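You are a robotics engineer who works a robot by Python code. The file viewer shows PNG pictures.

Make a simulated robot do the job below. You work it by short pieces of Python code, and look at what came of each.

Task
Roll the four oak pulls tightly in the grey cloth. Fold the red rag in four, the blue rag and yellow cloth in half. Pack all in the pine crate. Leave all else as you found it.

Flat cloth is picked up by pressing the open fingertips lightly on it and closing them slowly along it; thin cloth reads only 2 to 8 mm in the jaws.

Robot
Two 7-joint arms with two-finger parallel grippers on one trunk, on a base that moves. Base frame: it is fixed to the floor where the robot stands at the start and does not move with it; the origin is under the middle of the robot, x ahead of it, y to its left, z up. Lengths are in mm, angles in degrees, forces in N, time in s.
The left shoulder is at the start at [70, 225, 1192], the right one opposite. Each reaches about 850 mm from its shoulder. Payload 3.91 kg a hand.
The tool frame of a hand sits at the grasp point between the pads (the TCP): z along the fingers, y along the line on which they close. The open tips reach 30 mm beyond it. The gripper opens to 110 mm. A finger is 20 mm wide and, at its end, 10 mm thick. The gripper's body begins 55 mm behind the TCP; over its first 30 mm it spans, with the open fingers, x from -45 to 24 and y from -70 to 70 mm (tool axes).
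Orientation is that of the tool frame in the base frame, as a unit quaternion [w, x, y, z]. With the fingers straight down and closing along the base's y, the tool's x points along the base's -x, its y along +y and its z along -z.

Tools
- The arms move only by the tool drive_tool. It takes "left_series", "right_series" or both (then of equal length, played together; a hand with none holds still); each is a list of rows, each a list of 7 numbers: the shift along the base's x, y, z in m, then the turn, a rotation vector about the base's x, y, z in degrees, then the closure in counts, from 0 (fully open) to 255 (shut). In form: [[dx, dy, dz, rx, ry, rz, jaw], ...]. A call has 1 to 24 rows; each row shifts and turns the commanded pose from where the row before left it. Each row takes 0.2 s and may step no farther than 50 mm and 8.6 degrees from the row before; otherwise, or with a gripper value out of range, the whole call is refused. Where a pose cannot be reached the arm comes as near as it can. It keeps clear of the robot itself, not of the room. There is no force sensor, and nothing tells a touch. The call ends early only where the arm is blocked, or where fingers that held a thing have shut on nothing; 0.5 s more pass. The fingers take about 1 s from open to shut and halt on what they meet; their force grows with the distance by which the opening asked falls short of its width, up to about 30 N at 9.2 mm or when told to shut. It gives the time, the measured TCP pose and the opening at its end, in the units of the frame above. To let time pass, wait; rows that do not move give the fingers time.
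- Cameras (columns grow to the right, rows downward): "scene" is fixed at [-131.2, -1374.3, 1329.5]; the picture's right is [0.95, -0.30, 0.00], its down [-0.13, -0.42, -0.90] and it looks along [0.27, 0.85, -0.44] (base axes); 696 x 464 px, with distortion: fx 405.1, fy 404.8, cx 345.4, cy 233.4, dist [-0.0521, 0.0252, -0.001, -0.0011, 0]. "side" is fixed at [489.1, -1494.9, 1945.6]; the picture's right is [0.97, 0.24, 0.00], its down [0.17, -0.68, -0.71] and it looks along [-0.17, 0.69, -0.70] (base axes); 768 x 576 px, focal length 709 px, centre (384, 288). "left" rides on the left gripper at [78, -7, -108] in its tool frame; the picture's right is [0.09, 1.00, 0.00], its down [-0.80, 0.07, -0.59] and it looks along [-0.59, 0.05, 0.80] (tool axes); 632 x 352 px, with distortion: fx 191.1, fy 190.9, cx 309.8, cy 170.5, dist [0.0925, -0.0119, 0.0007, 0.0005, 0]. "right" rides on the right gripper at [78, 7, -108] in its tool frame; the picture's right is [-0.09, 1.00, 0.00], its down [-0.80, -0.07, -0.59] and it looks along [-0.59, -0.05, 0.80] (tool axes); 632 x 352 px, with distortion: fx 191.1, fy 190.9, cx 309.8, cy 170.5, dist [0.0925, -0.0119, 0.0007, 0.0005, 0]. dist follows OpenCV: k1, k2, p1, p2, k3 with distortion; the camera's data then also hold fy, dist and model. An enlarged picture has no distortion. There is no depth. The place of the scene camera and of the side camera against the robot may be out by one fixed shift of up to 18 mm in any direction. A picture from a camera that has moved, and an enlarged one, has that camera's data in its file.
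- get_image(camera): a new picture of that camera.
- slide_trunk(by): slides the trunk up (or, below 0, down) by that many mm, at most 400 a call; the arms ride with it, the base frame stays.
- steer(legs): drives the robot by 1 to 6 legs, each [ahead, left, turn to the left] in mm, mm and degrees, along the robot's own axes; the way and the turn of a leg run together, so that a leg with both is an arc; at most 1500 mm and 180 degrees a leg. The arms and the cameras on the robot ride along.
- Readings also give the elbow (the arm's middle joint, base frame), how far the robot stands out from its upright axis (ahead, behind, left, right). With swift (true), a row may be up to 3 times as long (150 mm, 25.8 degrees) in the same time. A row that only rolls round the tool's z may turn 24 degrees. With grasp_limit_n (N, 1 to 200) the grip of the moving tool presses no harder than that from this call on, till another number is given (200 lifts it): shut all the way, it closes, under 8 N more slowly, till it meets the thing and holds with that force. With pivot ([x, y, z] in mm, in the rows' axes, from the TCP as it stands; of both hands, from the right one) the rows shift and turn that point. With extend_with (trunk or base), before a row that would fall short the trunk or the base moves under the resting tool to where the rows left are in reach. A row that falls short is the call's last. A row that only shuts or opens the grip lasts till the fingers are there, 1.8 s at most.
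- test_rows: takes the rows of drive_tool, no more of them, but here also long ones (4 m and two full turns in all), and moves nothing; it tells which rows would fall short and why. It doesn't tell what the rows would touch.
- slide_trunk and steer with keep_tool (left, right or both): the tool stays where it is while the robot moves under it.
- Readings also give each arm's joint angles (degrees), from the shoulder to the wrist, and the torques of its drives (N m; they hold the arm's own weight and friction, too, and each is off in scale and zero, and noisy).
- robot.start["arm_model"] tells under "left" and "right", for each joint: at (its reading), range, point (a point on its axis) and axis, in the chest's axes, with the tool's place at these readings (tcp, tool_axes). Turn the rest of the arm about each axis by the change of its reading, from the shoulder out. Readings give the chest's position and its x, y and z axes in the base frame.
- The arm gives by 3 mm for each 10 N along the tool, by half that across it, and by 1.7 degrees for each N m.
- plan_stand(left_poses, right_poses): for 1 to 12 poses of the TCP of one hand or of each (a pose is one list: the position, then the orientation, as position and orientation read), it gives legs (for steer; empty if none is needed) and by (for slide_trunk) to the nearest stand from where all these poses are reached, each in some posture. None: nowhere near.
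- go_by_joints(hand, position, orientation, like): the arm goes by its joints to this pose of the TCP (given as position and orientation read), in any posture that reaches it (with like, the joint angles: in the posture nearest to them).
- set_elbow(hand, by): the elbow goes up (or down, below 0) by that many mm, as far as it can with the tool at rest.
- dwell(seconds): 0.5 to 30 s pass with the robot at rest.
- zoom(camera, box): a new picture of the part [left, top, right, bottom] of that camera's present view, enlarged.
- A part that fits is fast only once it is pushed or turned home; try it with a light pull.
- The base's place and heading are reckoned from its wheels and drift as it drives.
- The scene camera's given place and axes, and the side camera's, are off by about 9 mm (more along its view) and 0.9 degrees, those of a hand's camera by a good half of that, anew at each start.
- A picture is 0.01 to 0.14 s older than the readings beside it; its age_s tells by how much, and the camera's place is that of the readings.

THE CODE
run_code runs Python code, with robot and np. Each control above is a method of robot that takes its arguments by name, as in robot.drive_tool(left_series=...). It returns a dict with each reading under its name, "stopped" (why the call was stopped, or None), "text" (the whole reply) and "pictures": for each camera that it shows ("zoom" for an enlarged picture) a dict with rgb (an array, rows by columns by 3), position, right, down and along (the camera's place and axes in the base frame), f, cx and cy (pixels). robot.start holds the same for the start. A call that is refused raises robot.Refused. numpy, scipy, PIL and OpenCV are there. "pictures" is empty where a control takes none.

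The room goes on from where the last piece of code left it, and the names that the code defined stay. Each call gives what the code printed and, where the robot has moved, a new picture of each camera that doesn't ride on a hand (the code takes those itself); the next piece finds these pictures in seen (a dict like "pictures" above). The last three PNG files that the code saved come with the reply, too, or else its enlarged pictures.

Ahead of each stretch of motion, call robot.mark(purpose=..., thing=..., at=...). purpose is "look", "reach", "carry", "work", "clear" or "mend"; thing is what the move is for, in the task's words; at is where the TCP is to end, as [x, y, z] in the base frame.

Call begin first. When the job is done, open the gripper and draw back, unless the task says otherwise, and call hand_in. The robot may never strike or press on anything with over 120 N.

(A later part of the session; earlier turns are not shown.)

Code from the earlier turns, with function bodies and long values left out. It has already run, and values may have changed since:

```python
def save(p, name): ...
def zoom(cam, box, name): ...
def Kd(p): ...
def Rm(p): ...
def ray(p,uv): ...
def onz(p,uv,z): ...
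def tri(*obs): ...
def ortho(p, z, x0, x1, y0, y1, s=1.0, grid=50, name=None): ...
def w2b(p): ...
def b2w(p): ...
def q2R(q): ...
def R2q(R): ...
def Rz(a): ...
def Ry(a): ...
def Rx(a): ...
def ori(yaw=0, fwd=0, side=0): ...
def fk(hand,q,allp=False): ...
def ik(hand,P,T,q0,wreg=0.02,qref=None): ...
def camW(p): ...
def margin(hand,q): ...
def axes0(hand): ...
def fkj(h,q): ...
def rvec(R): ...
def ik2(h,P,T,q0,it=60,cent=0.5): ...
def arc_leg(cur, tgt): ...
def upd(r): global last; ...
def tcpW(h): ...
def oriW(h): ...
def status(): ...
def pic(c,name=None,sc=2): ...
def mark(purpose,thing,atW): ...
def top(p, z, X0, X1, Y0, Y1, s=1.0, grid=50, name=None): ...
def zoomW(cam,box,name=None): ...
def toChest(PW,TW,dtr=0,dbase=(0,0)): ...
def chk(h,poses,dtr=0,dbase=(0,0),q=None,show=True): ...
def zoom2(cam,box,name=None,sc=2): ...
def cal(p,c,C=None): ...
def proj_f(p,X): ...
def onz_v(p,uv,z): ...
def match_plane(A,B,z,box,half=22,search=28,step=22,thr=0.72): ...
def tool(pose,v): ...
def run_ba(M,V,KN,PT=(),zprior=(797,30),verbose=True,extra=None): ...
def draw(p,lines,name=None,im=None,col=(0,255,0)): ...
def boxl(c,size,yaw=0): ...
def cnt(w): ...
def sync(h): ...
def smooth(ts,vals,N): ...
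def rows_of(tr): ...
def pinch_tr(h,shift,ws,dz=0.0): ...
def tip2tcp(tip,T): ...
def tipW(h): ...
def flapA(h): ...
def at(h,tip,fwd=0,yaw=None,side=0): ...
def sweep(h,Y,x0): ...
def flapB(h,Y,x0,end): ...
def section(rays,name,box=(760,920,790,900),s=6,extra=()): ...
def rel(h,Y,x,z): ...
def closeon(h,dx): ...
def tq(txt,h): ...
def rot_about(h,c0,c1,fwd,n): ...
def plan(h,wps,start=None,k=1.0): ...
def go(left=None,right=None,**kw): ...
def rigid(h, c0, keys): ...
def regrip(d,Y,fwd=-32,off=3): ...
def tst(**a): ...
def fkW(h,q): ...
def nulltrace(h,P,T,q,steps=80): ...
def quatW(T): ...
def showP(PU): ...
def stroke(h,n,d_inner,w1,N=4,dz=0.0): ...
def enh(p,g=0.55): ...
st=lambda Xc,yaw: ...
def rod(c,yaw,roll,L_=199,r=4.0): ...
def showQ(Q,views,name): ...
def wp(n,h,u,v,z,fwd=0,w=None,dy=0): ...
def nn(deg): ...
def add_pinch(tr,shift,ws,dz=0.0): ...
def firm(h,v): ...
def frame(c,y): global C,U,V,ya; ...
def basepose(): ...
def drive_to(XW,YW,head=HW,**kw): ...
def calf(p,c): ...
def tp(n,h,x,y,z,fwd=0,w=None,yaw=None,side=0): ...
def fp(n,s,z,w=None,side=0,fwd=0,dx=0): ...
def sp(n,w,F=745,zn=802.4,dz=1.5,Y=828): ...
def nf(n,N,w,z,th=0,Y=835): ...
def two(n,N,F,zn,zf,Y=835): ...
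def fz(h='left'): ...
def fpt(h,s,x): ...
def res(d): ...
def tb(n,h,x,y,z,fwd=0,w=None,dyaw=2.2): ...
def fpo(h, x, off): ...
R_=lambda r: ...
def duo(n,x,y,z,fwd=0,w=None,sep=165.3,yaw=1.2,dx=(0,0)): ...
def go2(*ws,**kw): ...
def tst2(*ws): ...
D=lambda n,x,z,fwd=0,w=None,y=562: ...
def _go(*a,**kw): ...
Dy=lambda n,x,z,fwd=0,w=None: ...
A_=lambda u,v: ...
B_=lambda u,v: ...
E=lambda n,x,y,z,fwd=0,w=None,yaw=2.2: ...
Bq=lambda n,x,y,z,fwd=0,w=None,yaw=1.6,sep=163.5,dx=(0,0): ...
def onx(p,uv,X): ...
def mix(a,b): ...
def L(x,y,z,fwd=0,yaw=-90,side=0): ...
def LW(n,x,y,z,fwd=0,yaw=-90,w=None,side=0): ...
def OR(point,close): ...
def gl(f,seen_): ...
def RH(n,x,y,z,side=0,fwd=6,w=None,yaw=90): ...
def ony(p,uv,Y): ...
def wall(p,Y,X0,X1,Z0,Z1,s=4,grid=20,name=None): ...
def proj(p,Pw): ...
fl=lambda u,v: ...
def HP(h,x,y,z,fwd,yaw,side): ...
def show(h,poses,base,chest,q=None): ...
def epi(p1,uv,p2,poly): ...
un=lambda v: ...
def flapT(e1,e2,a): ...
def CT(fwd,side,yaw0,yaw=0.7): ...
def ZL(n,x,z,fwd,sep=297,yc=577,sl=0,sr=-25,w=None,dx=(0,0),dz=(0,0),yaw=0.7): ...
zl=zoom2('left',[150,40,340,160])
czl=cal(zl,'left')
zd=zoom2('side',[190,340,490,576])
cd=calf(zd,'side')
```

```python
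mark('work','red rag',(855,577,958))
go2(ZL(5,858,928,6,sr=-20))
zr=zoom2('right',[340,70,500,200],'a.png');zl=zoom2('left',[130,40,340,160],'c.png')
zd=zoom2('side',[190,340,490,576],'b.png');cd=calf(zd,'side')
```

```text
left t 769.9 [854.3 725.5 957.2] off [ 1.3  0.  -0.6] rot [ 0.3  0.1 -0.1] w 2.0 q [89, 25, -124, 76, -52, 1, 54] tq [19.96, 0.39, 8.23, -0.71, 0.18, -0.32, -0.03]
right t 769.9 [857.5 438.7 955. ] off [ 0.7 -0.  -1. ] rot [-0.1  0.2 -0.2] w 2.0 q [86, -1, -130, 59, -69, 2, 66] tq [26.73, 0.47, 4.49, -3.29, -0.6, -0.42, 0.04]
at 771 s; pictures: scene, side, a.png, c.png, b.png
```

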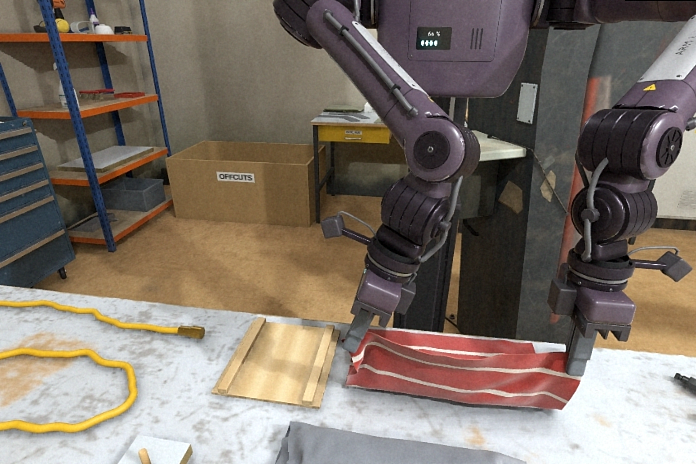

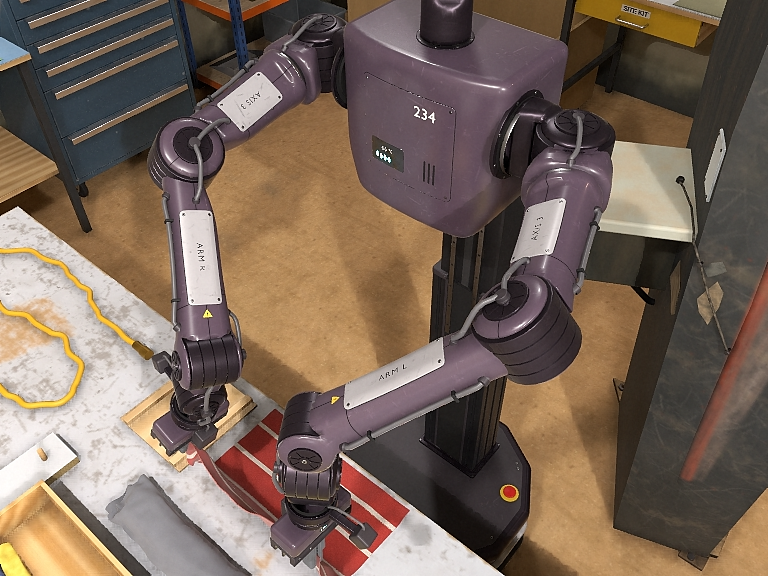

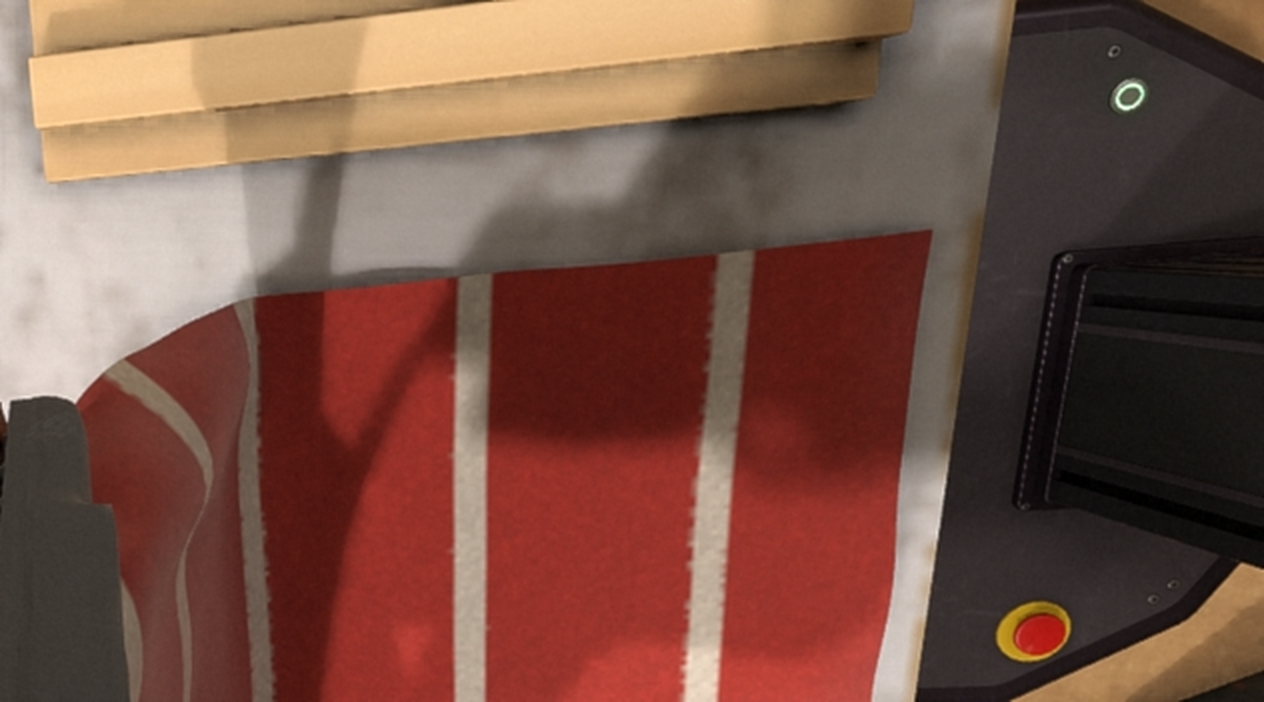

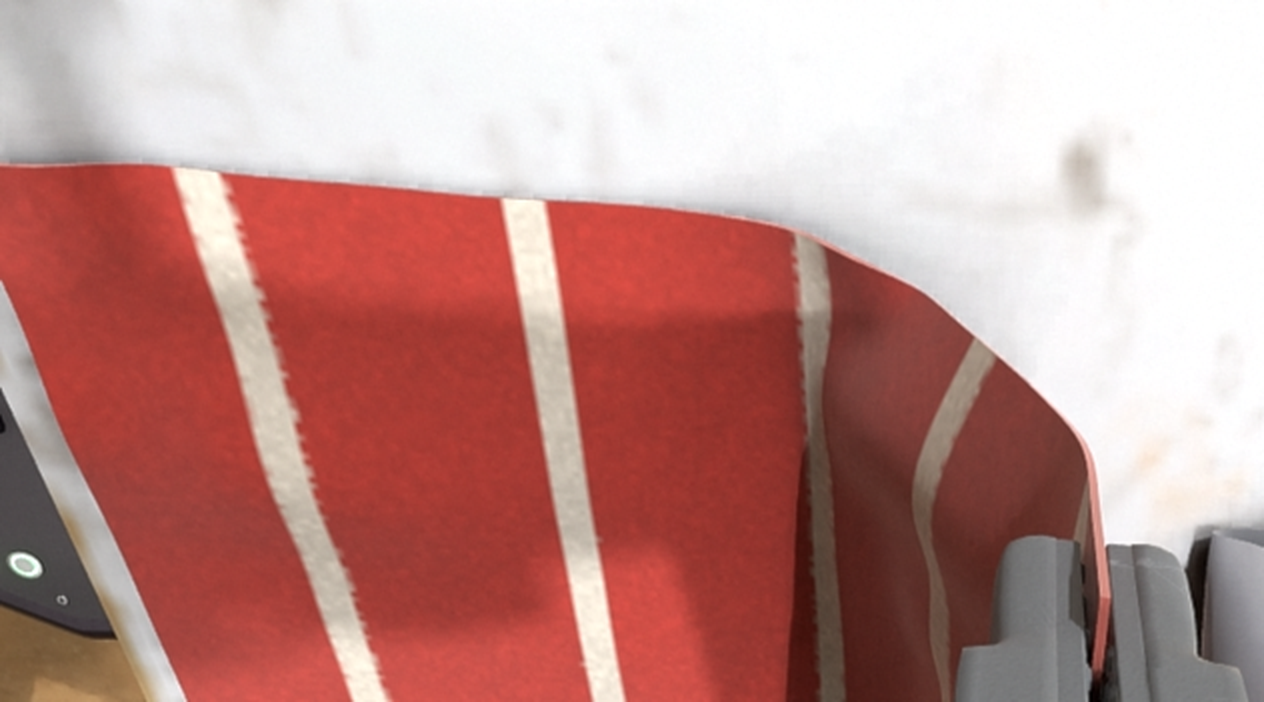

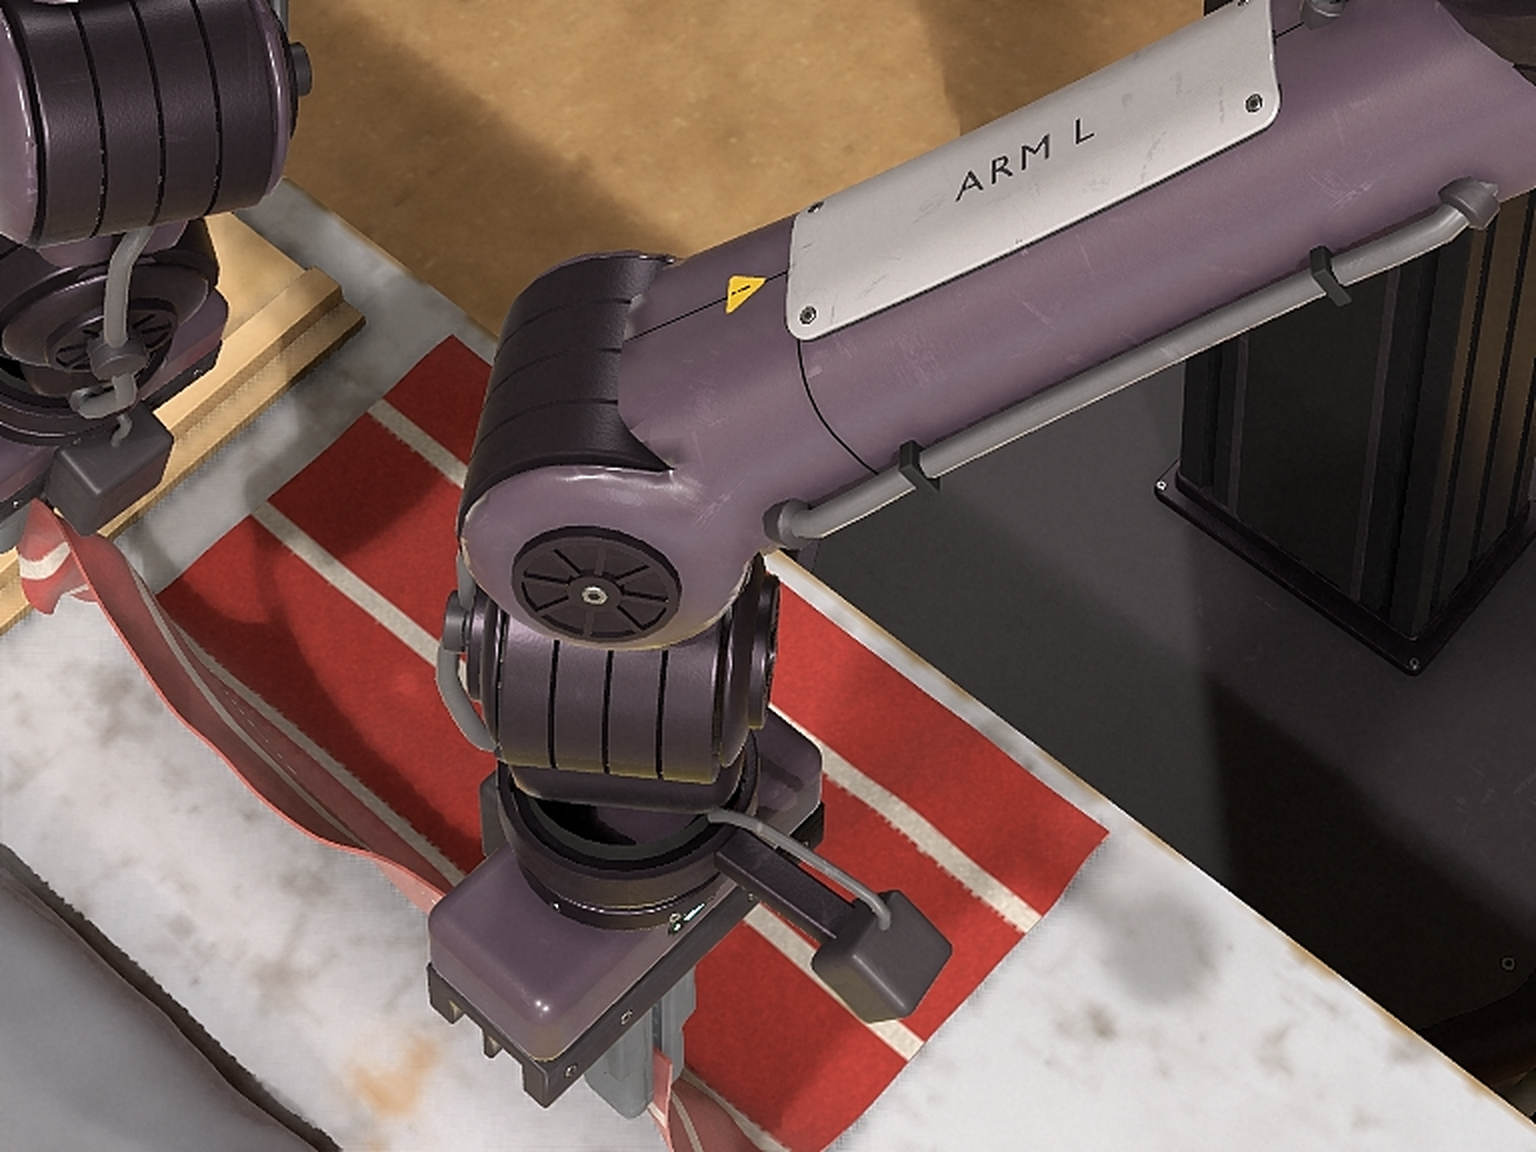

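```python
czr=cal(zr,'right')
HR=onz(cd,(452,335),801.5);HL=onz(cd,(1109,830),801.5);print(HR,HL,onz(czr,(932,230),801.5),'edge',onz(czr,(980,230),800.3),onz(czr,(918,700),800.3))
print(onz(cd,(372,405),801.5),onz(cd,(1036,922),801.5))
p2=[ZL(2,838,914,6,sr=-20),ZL(3,790,914,12,sr=-18),ZL(3,738,890,20,sr=-16),ZL(3,703,850,27,sr=-13),ZL(3,688,818,30,sr=-12)]
go2(*p2,test=True)
chk('right',[(w['right'][1],w['right'][2]) for w in p2+[ZL(3,655,806,30,sr=-12)]])
```

```text
[658.66418482 411.30602052 801.5       ] [651.70300661 742.80085958 801.5       ] [660.30472366 408.8519398  801.5       ] edge [649.29330134 409.59936391 800.3       ] [645.44738648 529.57175827 800.3       ]
[701.53555731 412.0070618  801.5       ] [694.55987779 745.51992675 801.5       ]
left rows 14 max step 21.9 mm 2.8 deg
right rows 14 max step 21.8 mm 2.9 deg
  own ik left min margin 27 max err 0.0 [  44.   49. -110.  104.    2.  -53.   11.]
  own ik right min margin 11 max err 0.0 [  56.   24. -117.   94.  -47.  -65.   68.]
every row is in reach
right [837. 439. 942.] err 0 worst 0 margin 7 [  77.    6. -112.   59.  -77.  -16.   59.] elbow [ 357. -236.  -75.]
right [786. 438. 942.] err 0 worst 0 margin 9 [  78.   14. -114.   81.  -75.  -25.   74.] elbow [ 354. -277.  -68.]
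right [730. 437. 917.] err 0 worst 0 margin 9 [  70.   19. -113.   93.  -75.  -43.   83.] elbow [ 336. -303. -104.]
right [691. 435. 876.] err 0 worst 0 margin 26 [ 48.  30. -98.  97. -58. -68.  60.] elbow [ 267. -355. -180.]
right [675. 435. 843.] err 0 worst 0 margin 42 [  45.   32. -105.   97.  -29.  -72.   39.] elbow [ 248. -367. -190.]
right [642. 435. 831.] err 0 worst 0 margin 38 [  41.   33. -109.   98.  -15.  -74.   29.] elbow [ 235. -371. -199.]
at 771 s; pictures: scene, side
```

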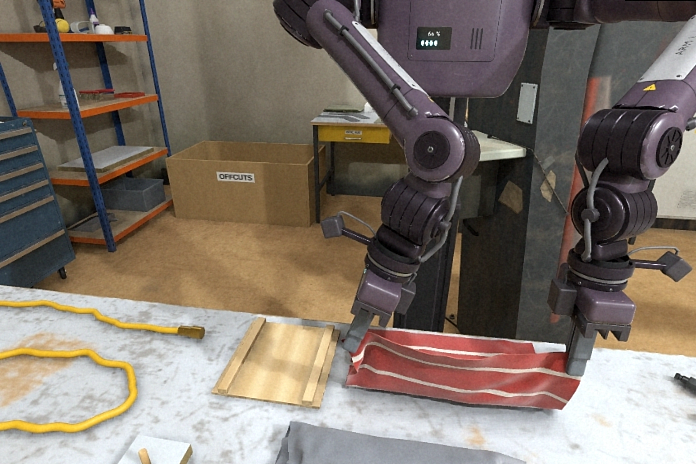

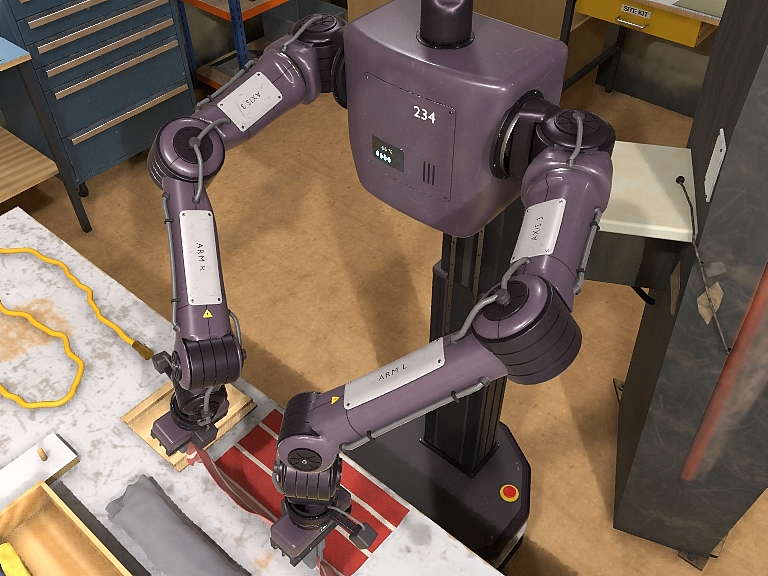

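```python
p2=[ZL(2,838,914,6,sr=-20),ZL(3,790,914,12,sr=-18),ZL(3,738,890,20,sr=-16,yaw=1.0),ZL(3,703,850,27,sr=-13,yaw=1.2),ZL(3,688,818,30,sr=-12,yaw=1.2)]
mark('work','red rag',(673,577,844))
go2(*p2)
zr=zoom2('right',[220,60,420,200],'a.png');zl=zoom2('left',[230,50,430,190],'c.png')
zs=zoom2('scene',[320,280,600,420],'b.png')
```

```text
left t 774.5 [669.9 724.9 843.9] off [-0.  -0.2 -0.1] rot [-0.2 -0.1 -0.3] w 2.0 q [59, 44, -128, 104, -1, -53, 27] tq [11.09, 2.86, 6.08, 4.41, 0.71, -0.29, 0.07]
right t 774.5 [676.7 434.4 842.6] off [ 0.4 -0.1 -0.8] rot [ 0.   0.  -0.2] w 2.0 q [64, 16, -129, 93, -53, -58, 84] tq [16.43, -0.29, 4.78, 3.98, -0.1, -0.59, -0.1]
at 775 s; pictures: scene, side, a.png, c.png, b.png
```

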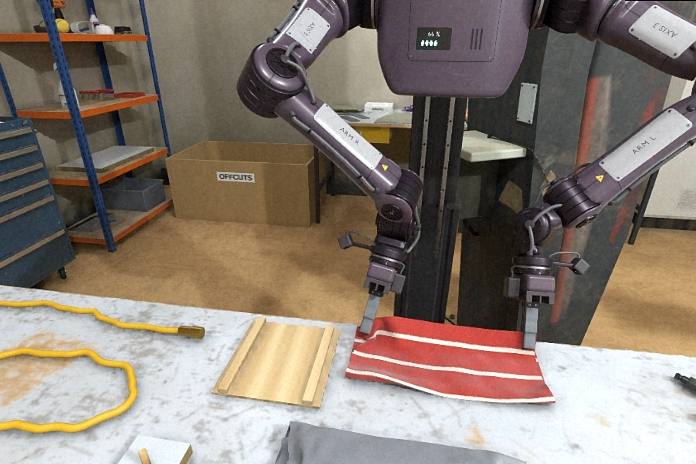

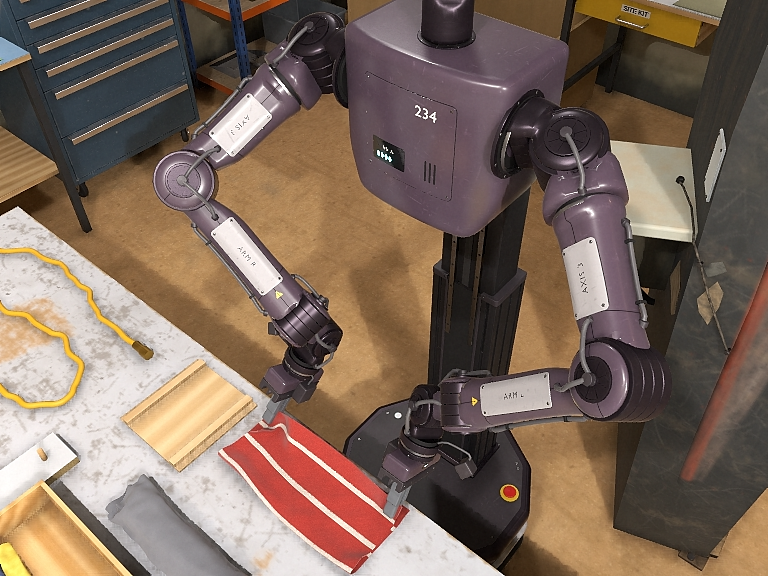

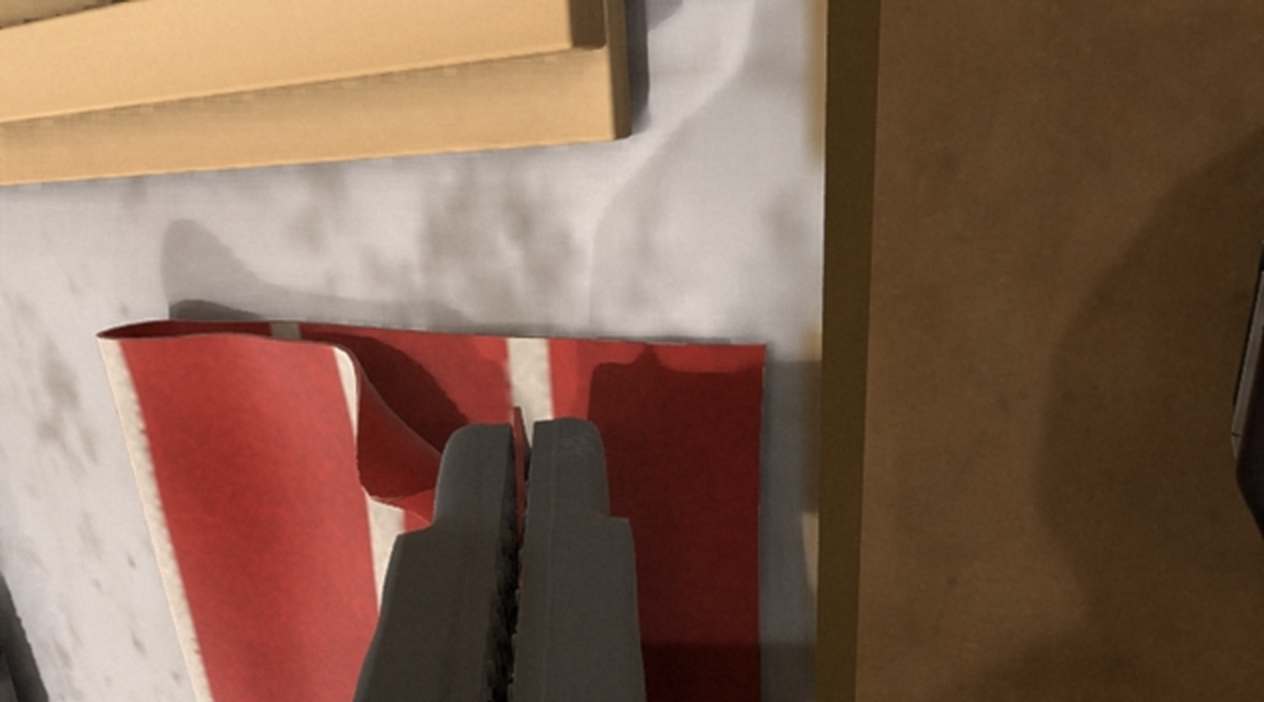

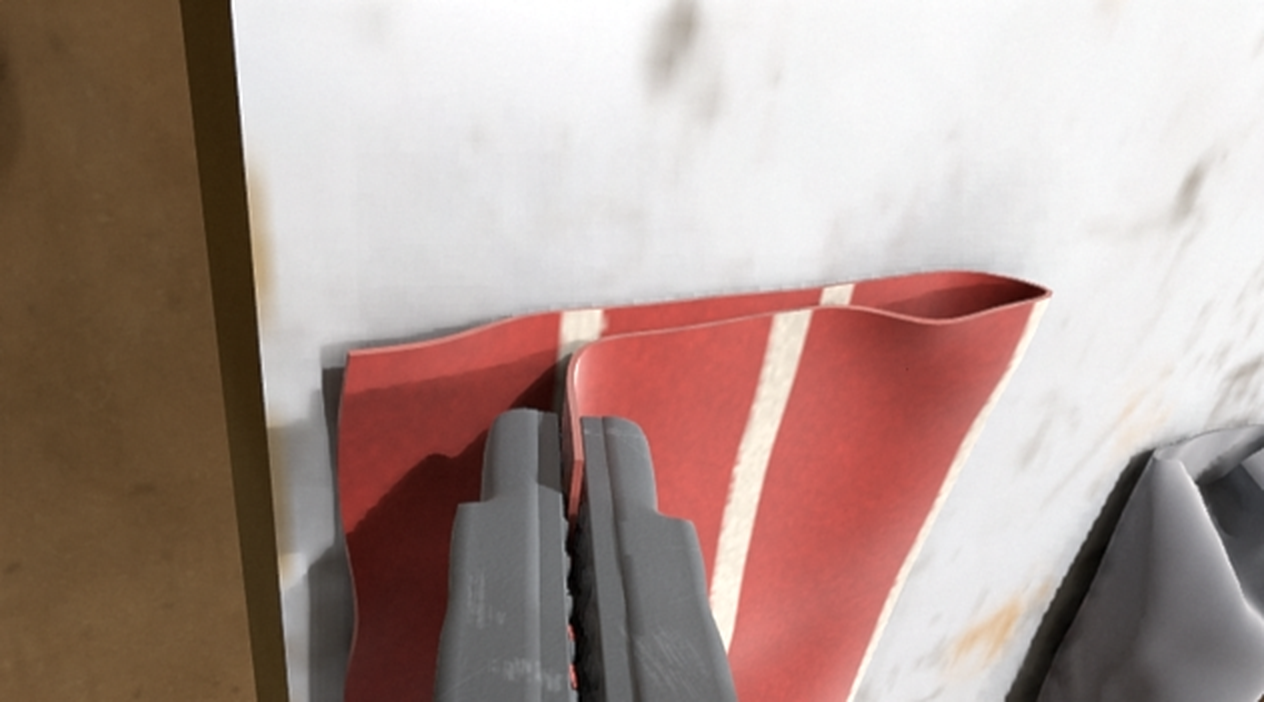

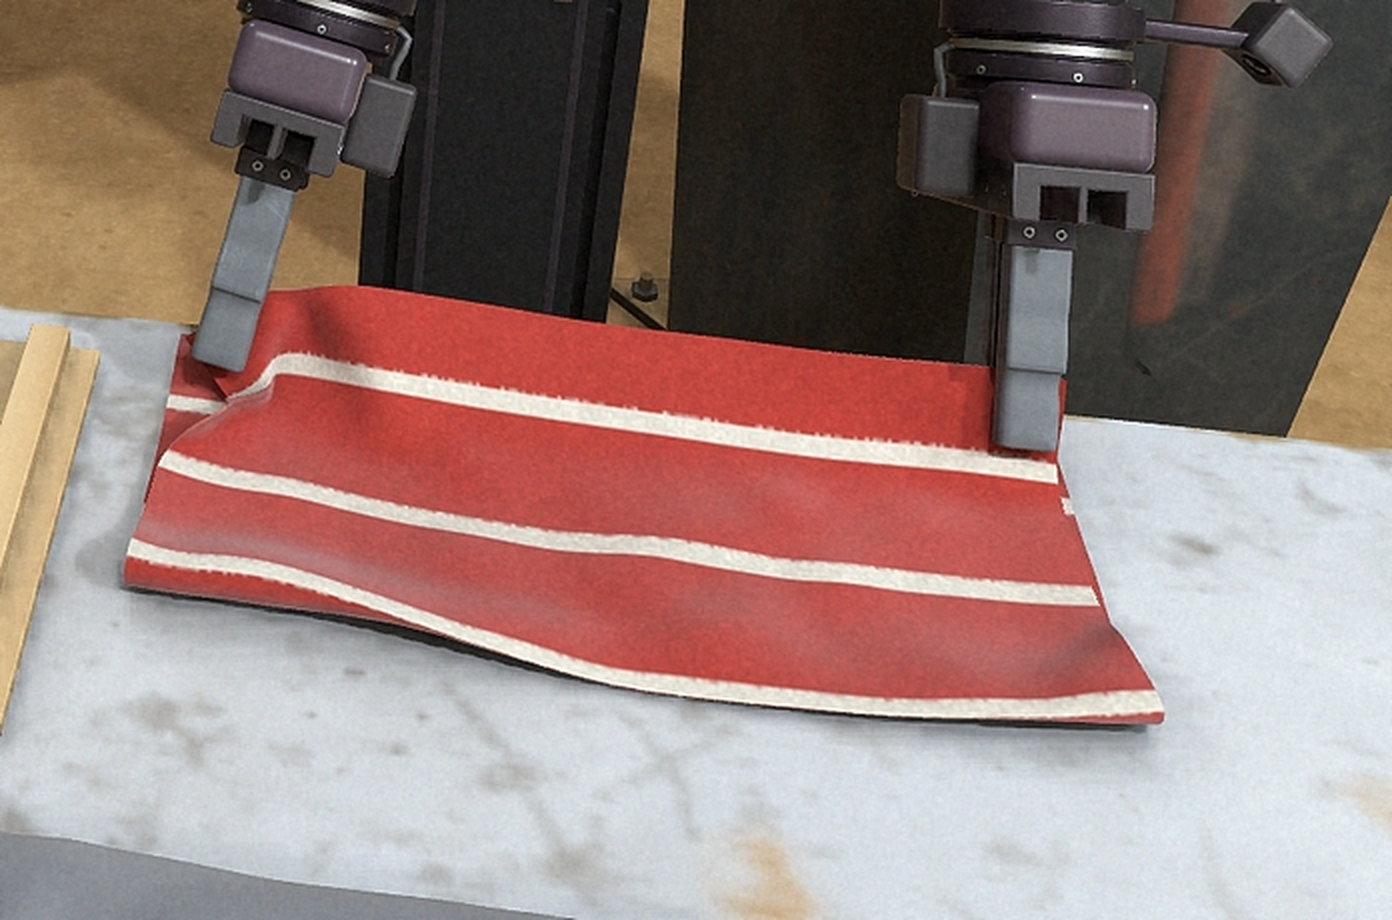

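```python
zd=zoom2('side',[200,390,440,576],'a.png');cd=calf(zd,'side');cs=calf(zs,'scene');czr=cal(zr,'right');czl=cal(zl,'left')
print('R hem',onz(czr,(765,346),801.5),'s5',onz(czr,(528,339),801.5),'s4',onz(czr,(285,322),801.5))
print('R s2 top',tri((czr,(345,348)),(cs,(163,458))),'s3',tri((czr,(110,340)),(cs,(130,547))))
print('L hem',onz(czl,(350,354),803),'s5',onz(czl,(583,310),801.5))
print('L s2 top',tri((czl,(795,311)),(cs,(1095,597))),'s3',tri((czl,(1043,298)),(cs,(1160,702))))
print('edge R',onz(czr,(825,100),800.3),onz(czr,(818,690),800.3),'L',onz(czl,(235,50),800.3),onz(czl,(288,690),800.3))
print('face bottom',onx(czr,(878,100),649),onx(czl,(185,50),643))
```

```text
R hem [656.57158512 409.16795576 801.5       ] s5 [699.36223998 410.64771913 801.5       ] s4 [757.8980782  410.69190988 801.5       ]
R s2 top (array([736.46012576, 414.85750958, 807.42616983]), [1.6503232773052652, 1.6503232773054377]) s3 (array([792.58449039, 413.35929124, 817.30712127]), [0.5233759914957953, 0.5233759914958167])
L hem [655.94553488 741.36296344 803.        ] s5 [697.23768273 743.63424457 801.5       ]
L s2 top (array([744.07203974, 740.75263638, 803.8826125 ]), [0.7388749697941511, 0.7388749697941204]) s3 (array([800.44422861, 743.20357838, 816.48723993]), [0.971524143472664, 0.971524143472899])
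edge R [649.16561354 376.09626146 800.3       ] [646.55212569 467.93903695 800.3       ] L [642.73452134 779.86137133 800.3       ] [644.86656131 677.06926961 800.3       ]
face bottom [649.         376.90271295 775.1644793 ] [643.         775.67597503 775.25334569]
at 775 s; pictures: a.png
```

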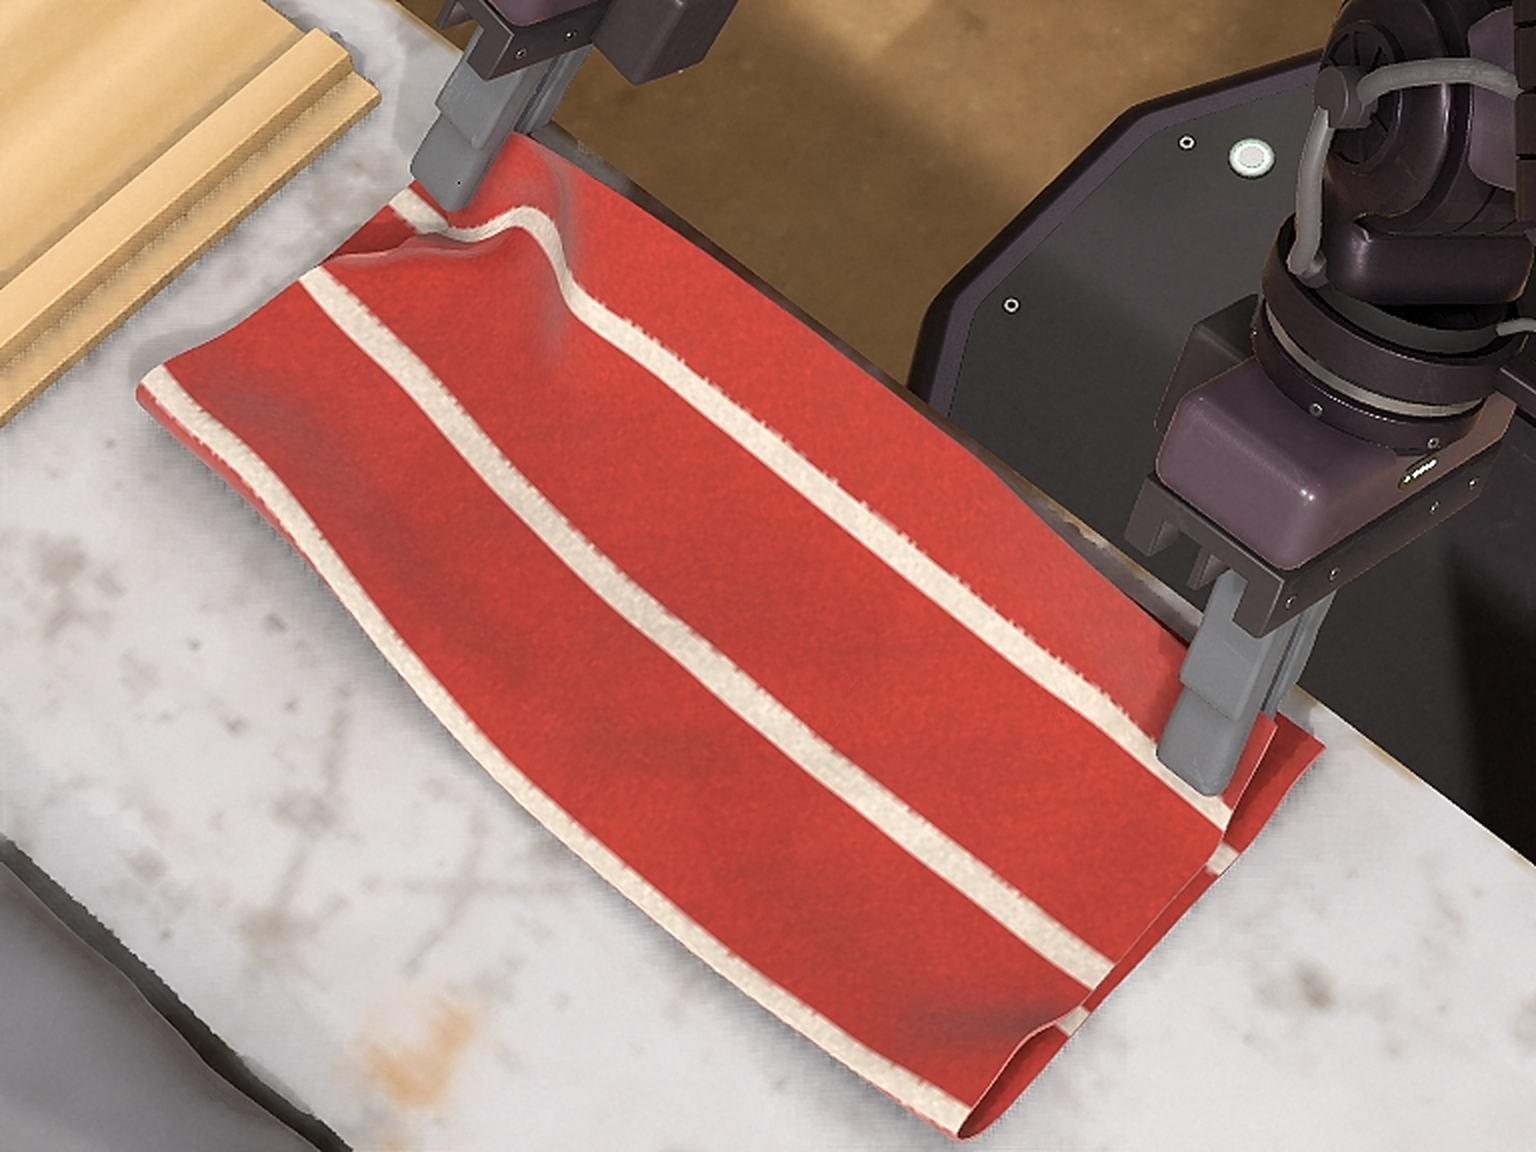

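```python
p3=[ZL(3,722,872,22,sr=-20,yaw=1.2,sep=297),ZL(3,790,912,12,sr=-28,yaw=1.2,sep=299),ZL(2,822,912,8,sr=-31,yaw=1.2,sep=300),ZL(3,770,905,13,sr=-32,yaw=1.2,sep=301,dx=(0,-6)),ZL(3,718,866,20,sr=-32,yaw=1.2,sep=301,dx=(0,-6)),ZL(3,697,818,25,sr=-32,yaw=1.2,sep=301,dx=(-3,-6))]
go2(*p3,test=True)
```

```text
left rows 17 max step 31.6 mm 3.6 deg
right rows 17 max step 31.3 mm 4.6 deg
  own ik left min margin 17 max err 0.0 [  42.   50. -100.  103.  -14.  -51.   18.]
  own ik right min margin 0 max err 3.4 [  59.   -4. -127.   68.  -83.  -43.  101.]
every row is in reach
at 775 s; pictures: scene, side
```

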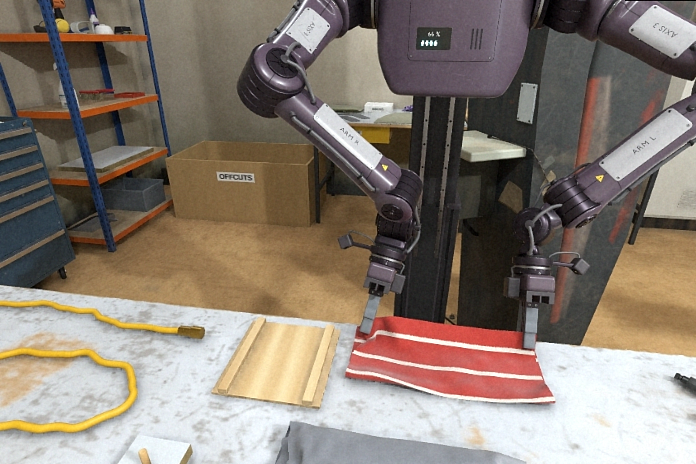

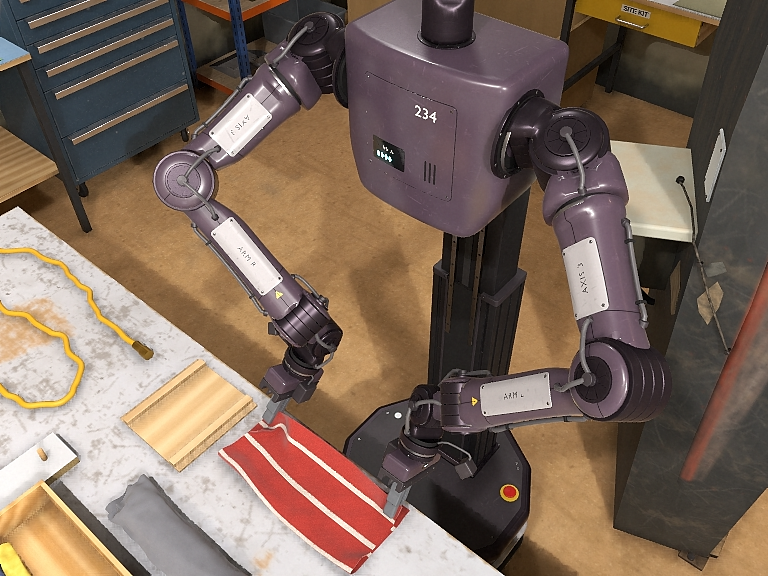

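```python
k=dict(yaw=1.2,yc=575.7)
p3=[ZL(3,722,872,22,sr=-20,sep=297,**k),ZL(3,785,910,12,sr=-28,sep=299,**k),ZL(2,820,912,8,sr=-31,sep=300,**k),ZL(3,770,905,13,sr=-32,sep=301,dx=(0,-6),**k),ZL(3,718,866,20,sr=-32,sep=301,dx=(0,-6),**k),ZL(3,697,818,25,sr=-32,sep=301,dx=(-3,-6),**k)]
mark('mend','red rag',(680,577,844))
go2(*p3)
zr=zoom2('right',[220,60,420,200],'a.png');zl=zoom2('left',[230,50,430,190],'c.png')
zs=zoom2('scene',[320,280,600,420],'b.png')
```

```text
left t 778.6 [678.7 725.3 844.4] off [ 0.5 -0.6 -0.8] rot [0.2 0.2 0.2] w 2.0 q [57, 45, -118, 103, -17, -50, 32] tq [11.57, 3.32, 7.12, 3.99, 0.5, -0.24, 0.08]
right t 778.6 [683.8 440.8 840.9] off [ 0.8 -0.1 -0.2] rot [0.1 0.1 0.2] w 2.0 q [64, -8, -136, 70, -80, -34, 106] tq [18.38, -1.53, 4.08, 1.68, -1.28, -0.2, -0.03]
at 779 s; pictures: scene, side, a.png, c.png, b.png
```

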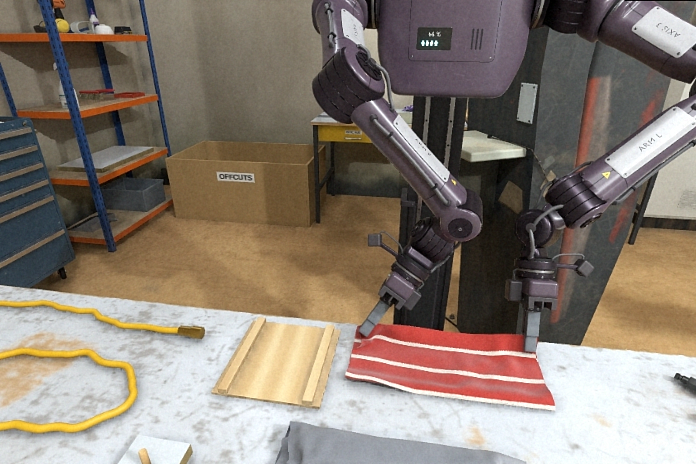

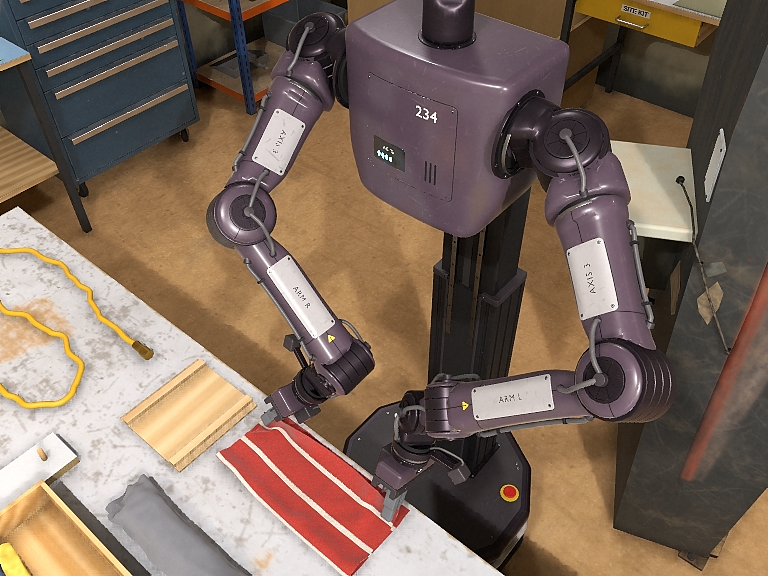

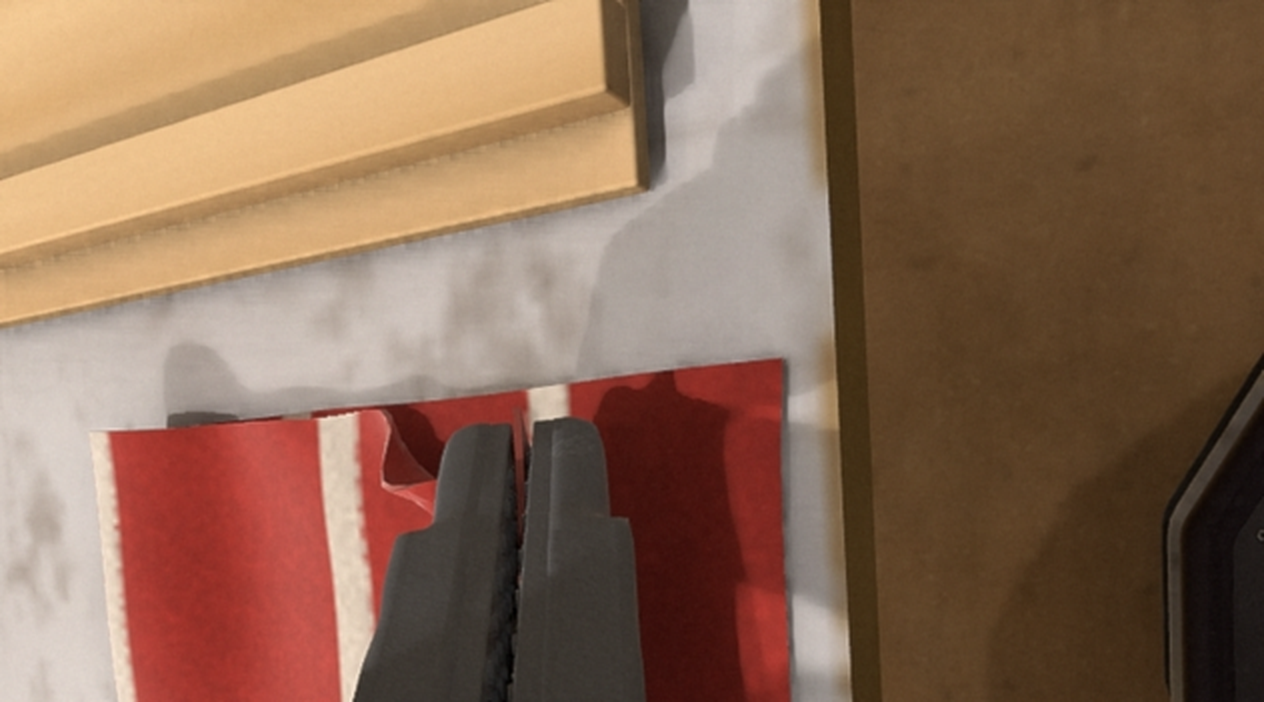

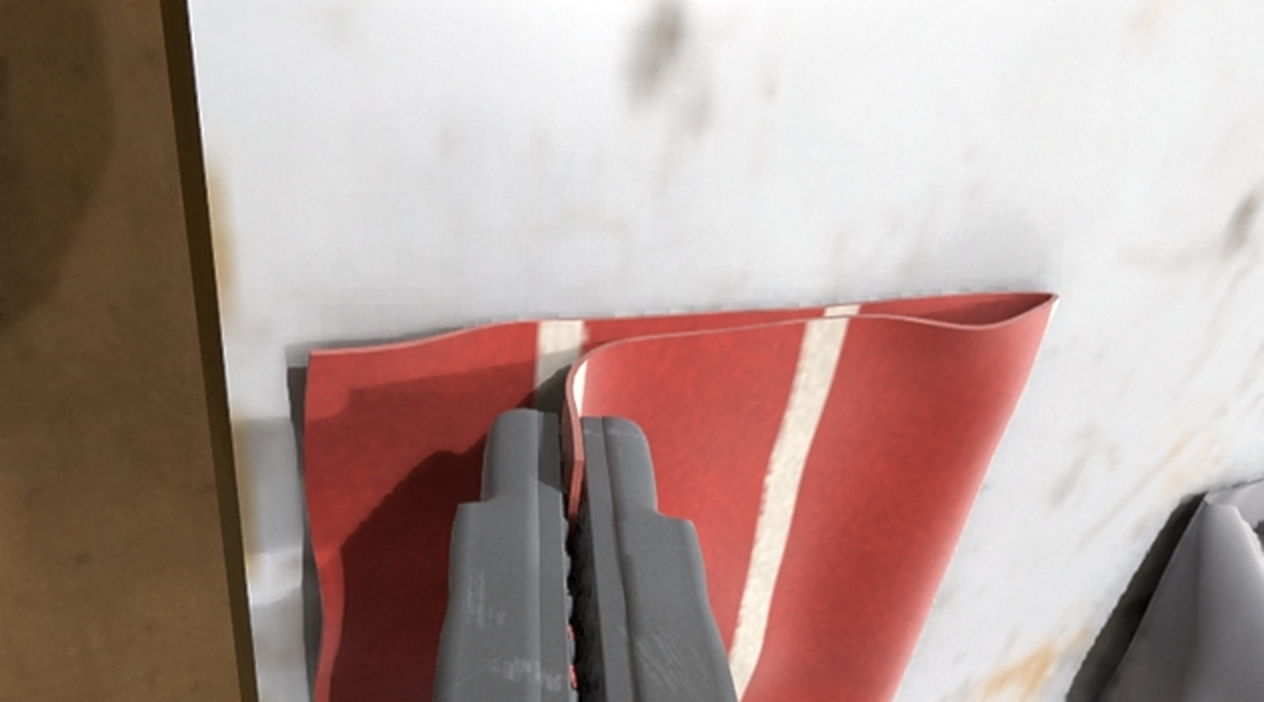

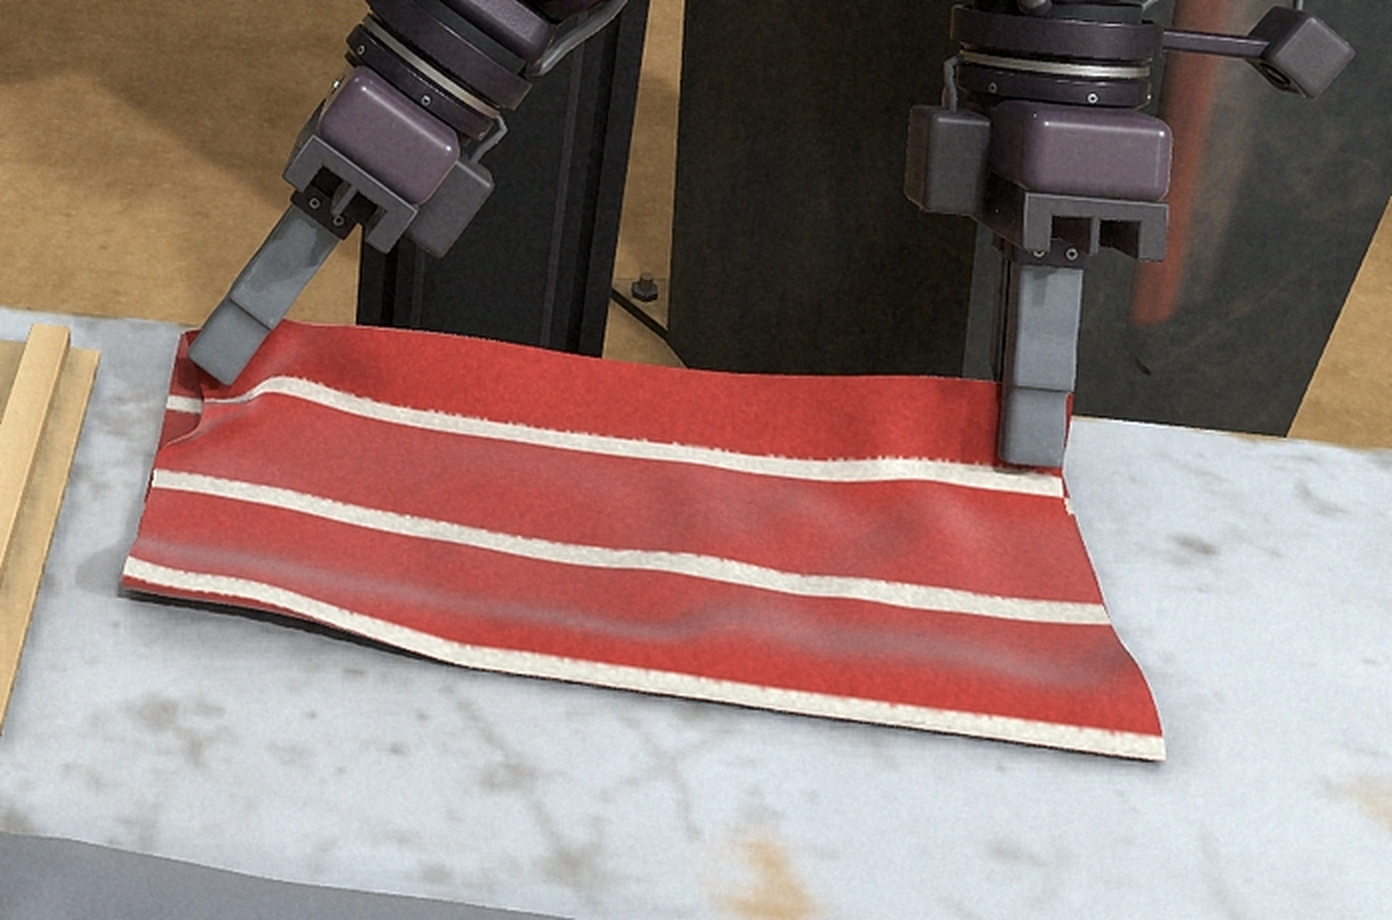

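```python
mark('work','red rag',(678,577,831))
go2(ZL(3,694,803.5,25,sr=-32,sep=301,dx=(-3,-3),dz=(0,3),**k))
zr=zoom2('right',[220,60,420,200],'a.png')
```

```text
left t 779.6 [676.1 725.3 833.7] off [ 0.9 -0.6  3. ] rot [ 0.3 -0.1  0.4] w 2.0 q [56, 44, -119, 101, -14, -49, 31] tq [8.12, 2.28, 4.37, 3.18, -0.21, 0.34, 0.1]
right t 779.6 [684.4 440.7 833.6] off [ 1.3 -0.3  4. ] rot [-0.5 -0.4  0.3] w 2.0 q [62, -9, -136, 67, -79, -35, 105] tq [10.36, -2.09, 3.8, 1.97, 1.33, 1.08, -0.14]
at 780 s; pictures: scene, side, a.png
```

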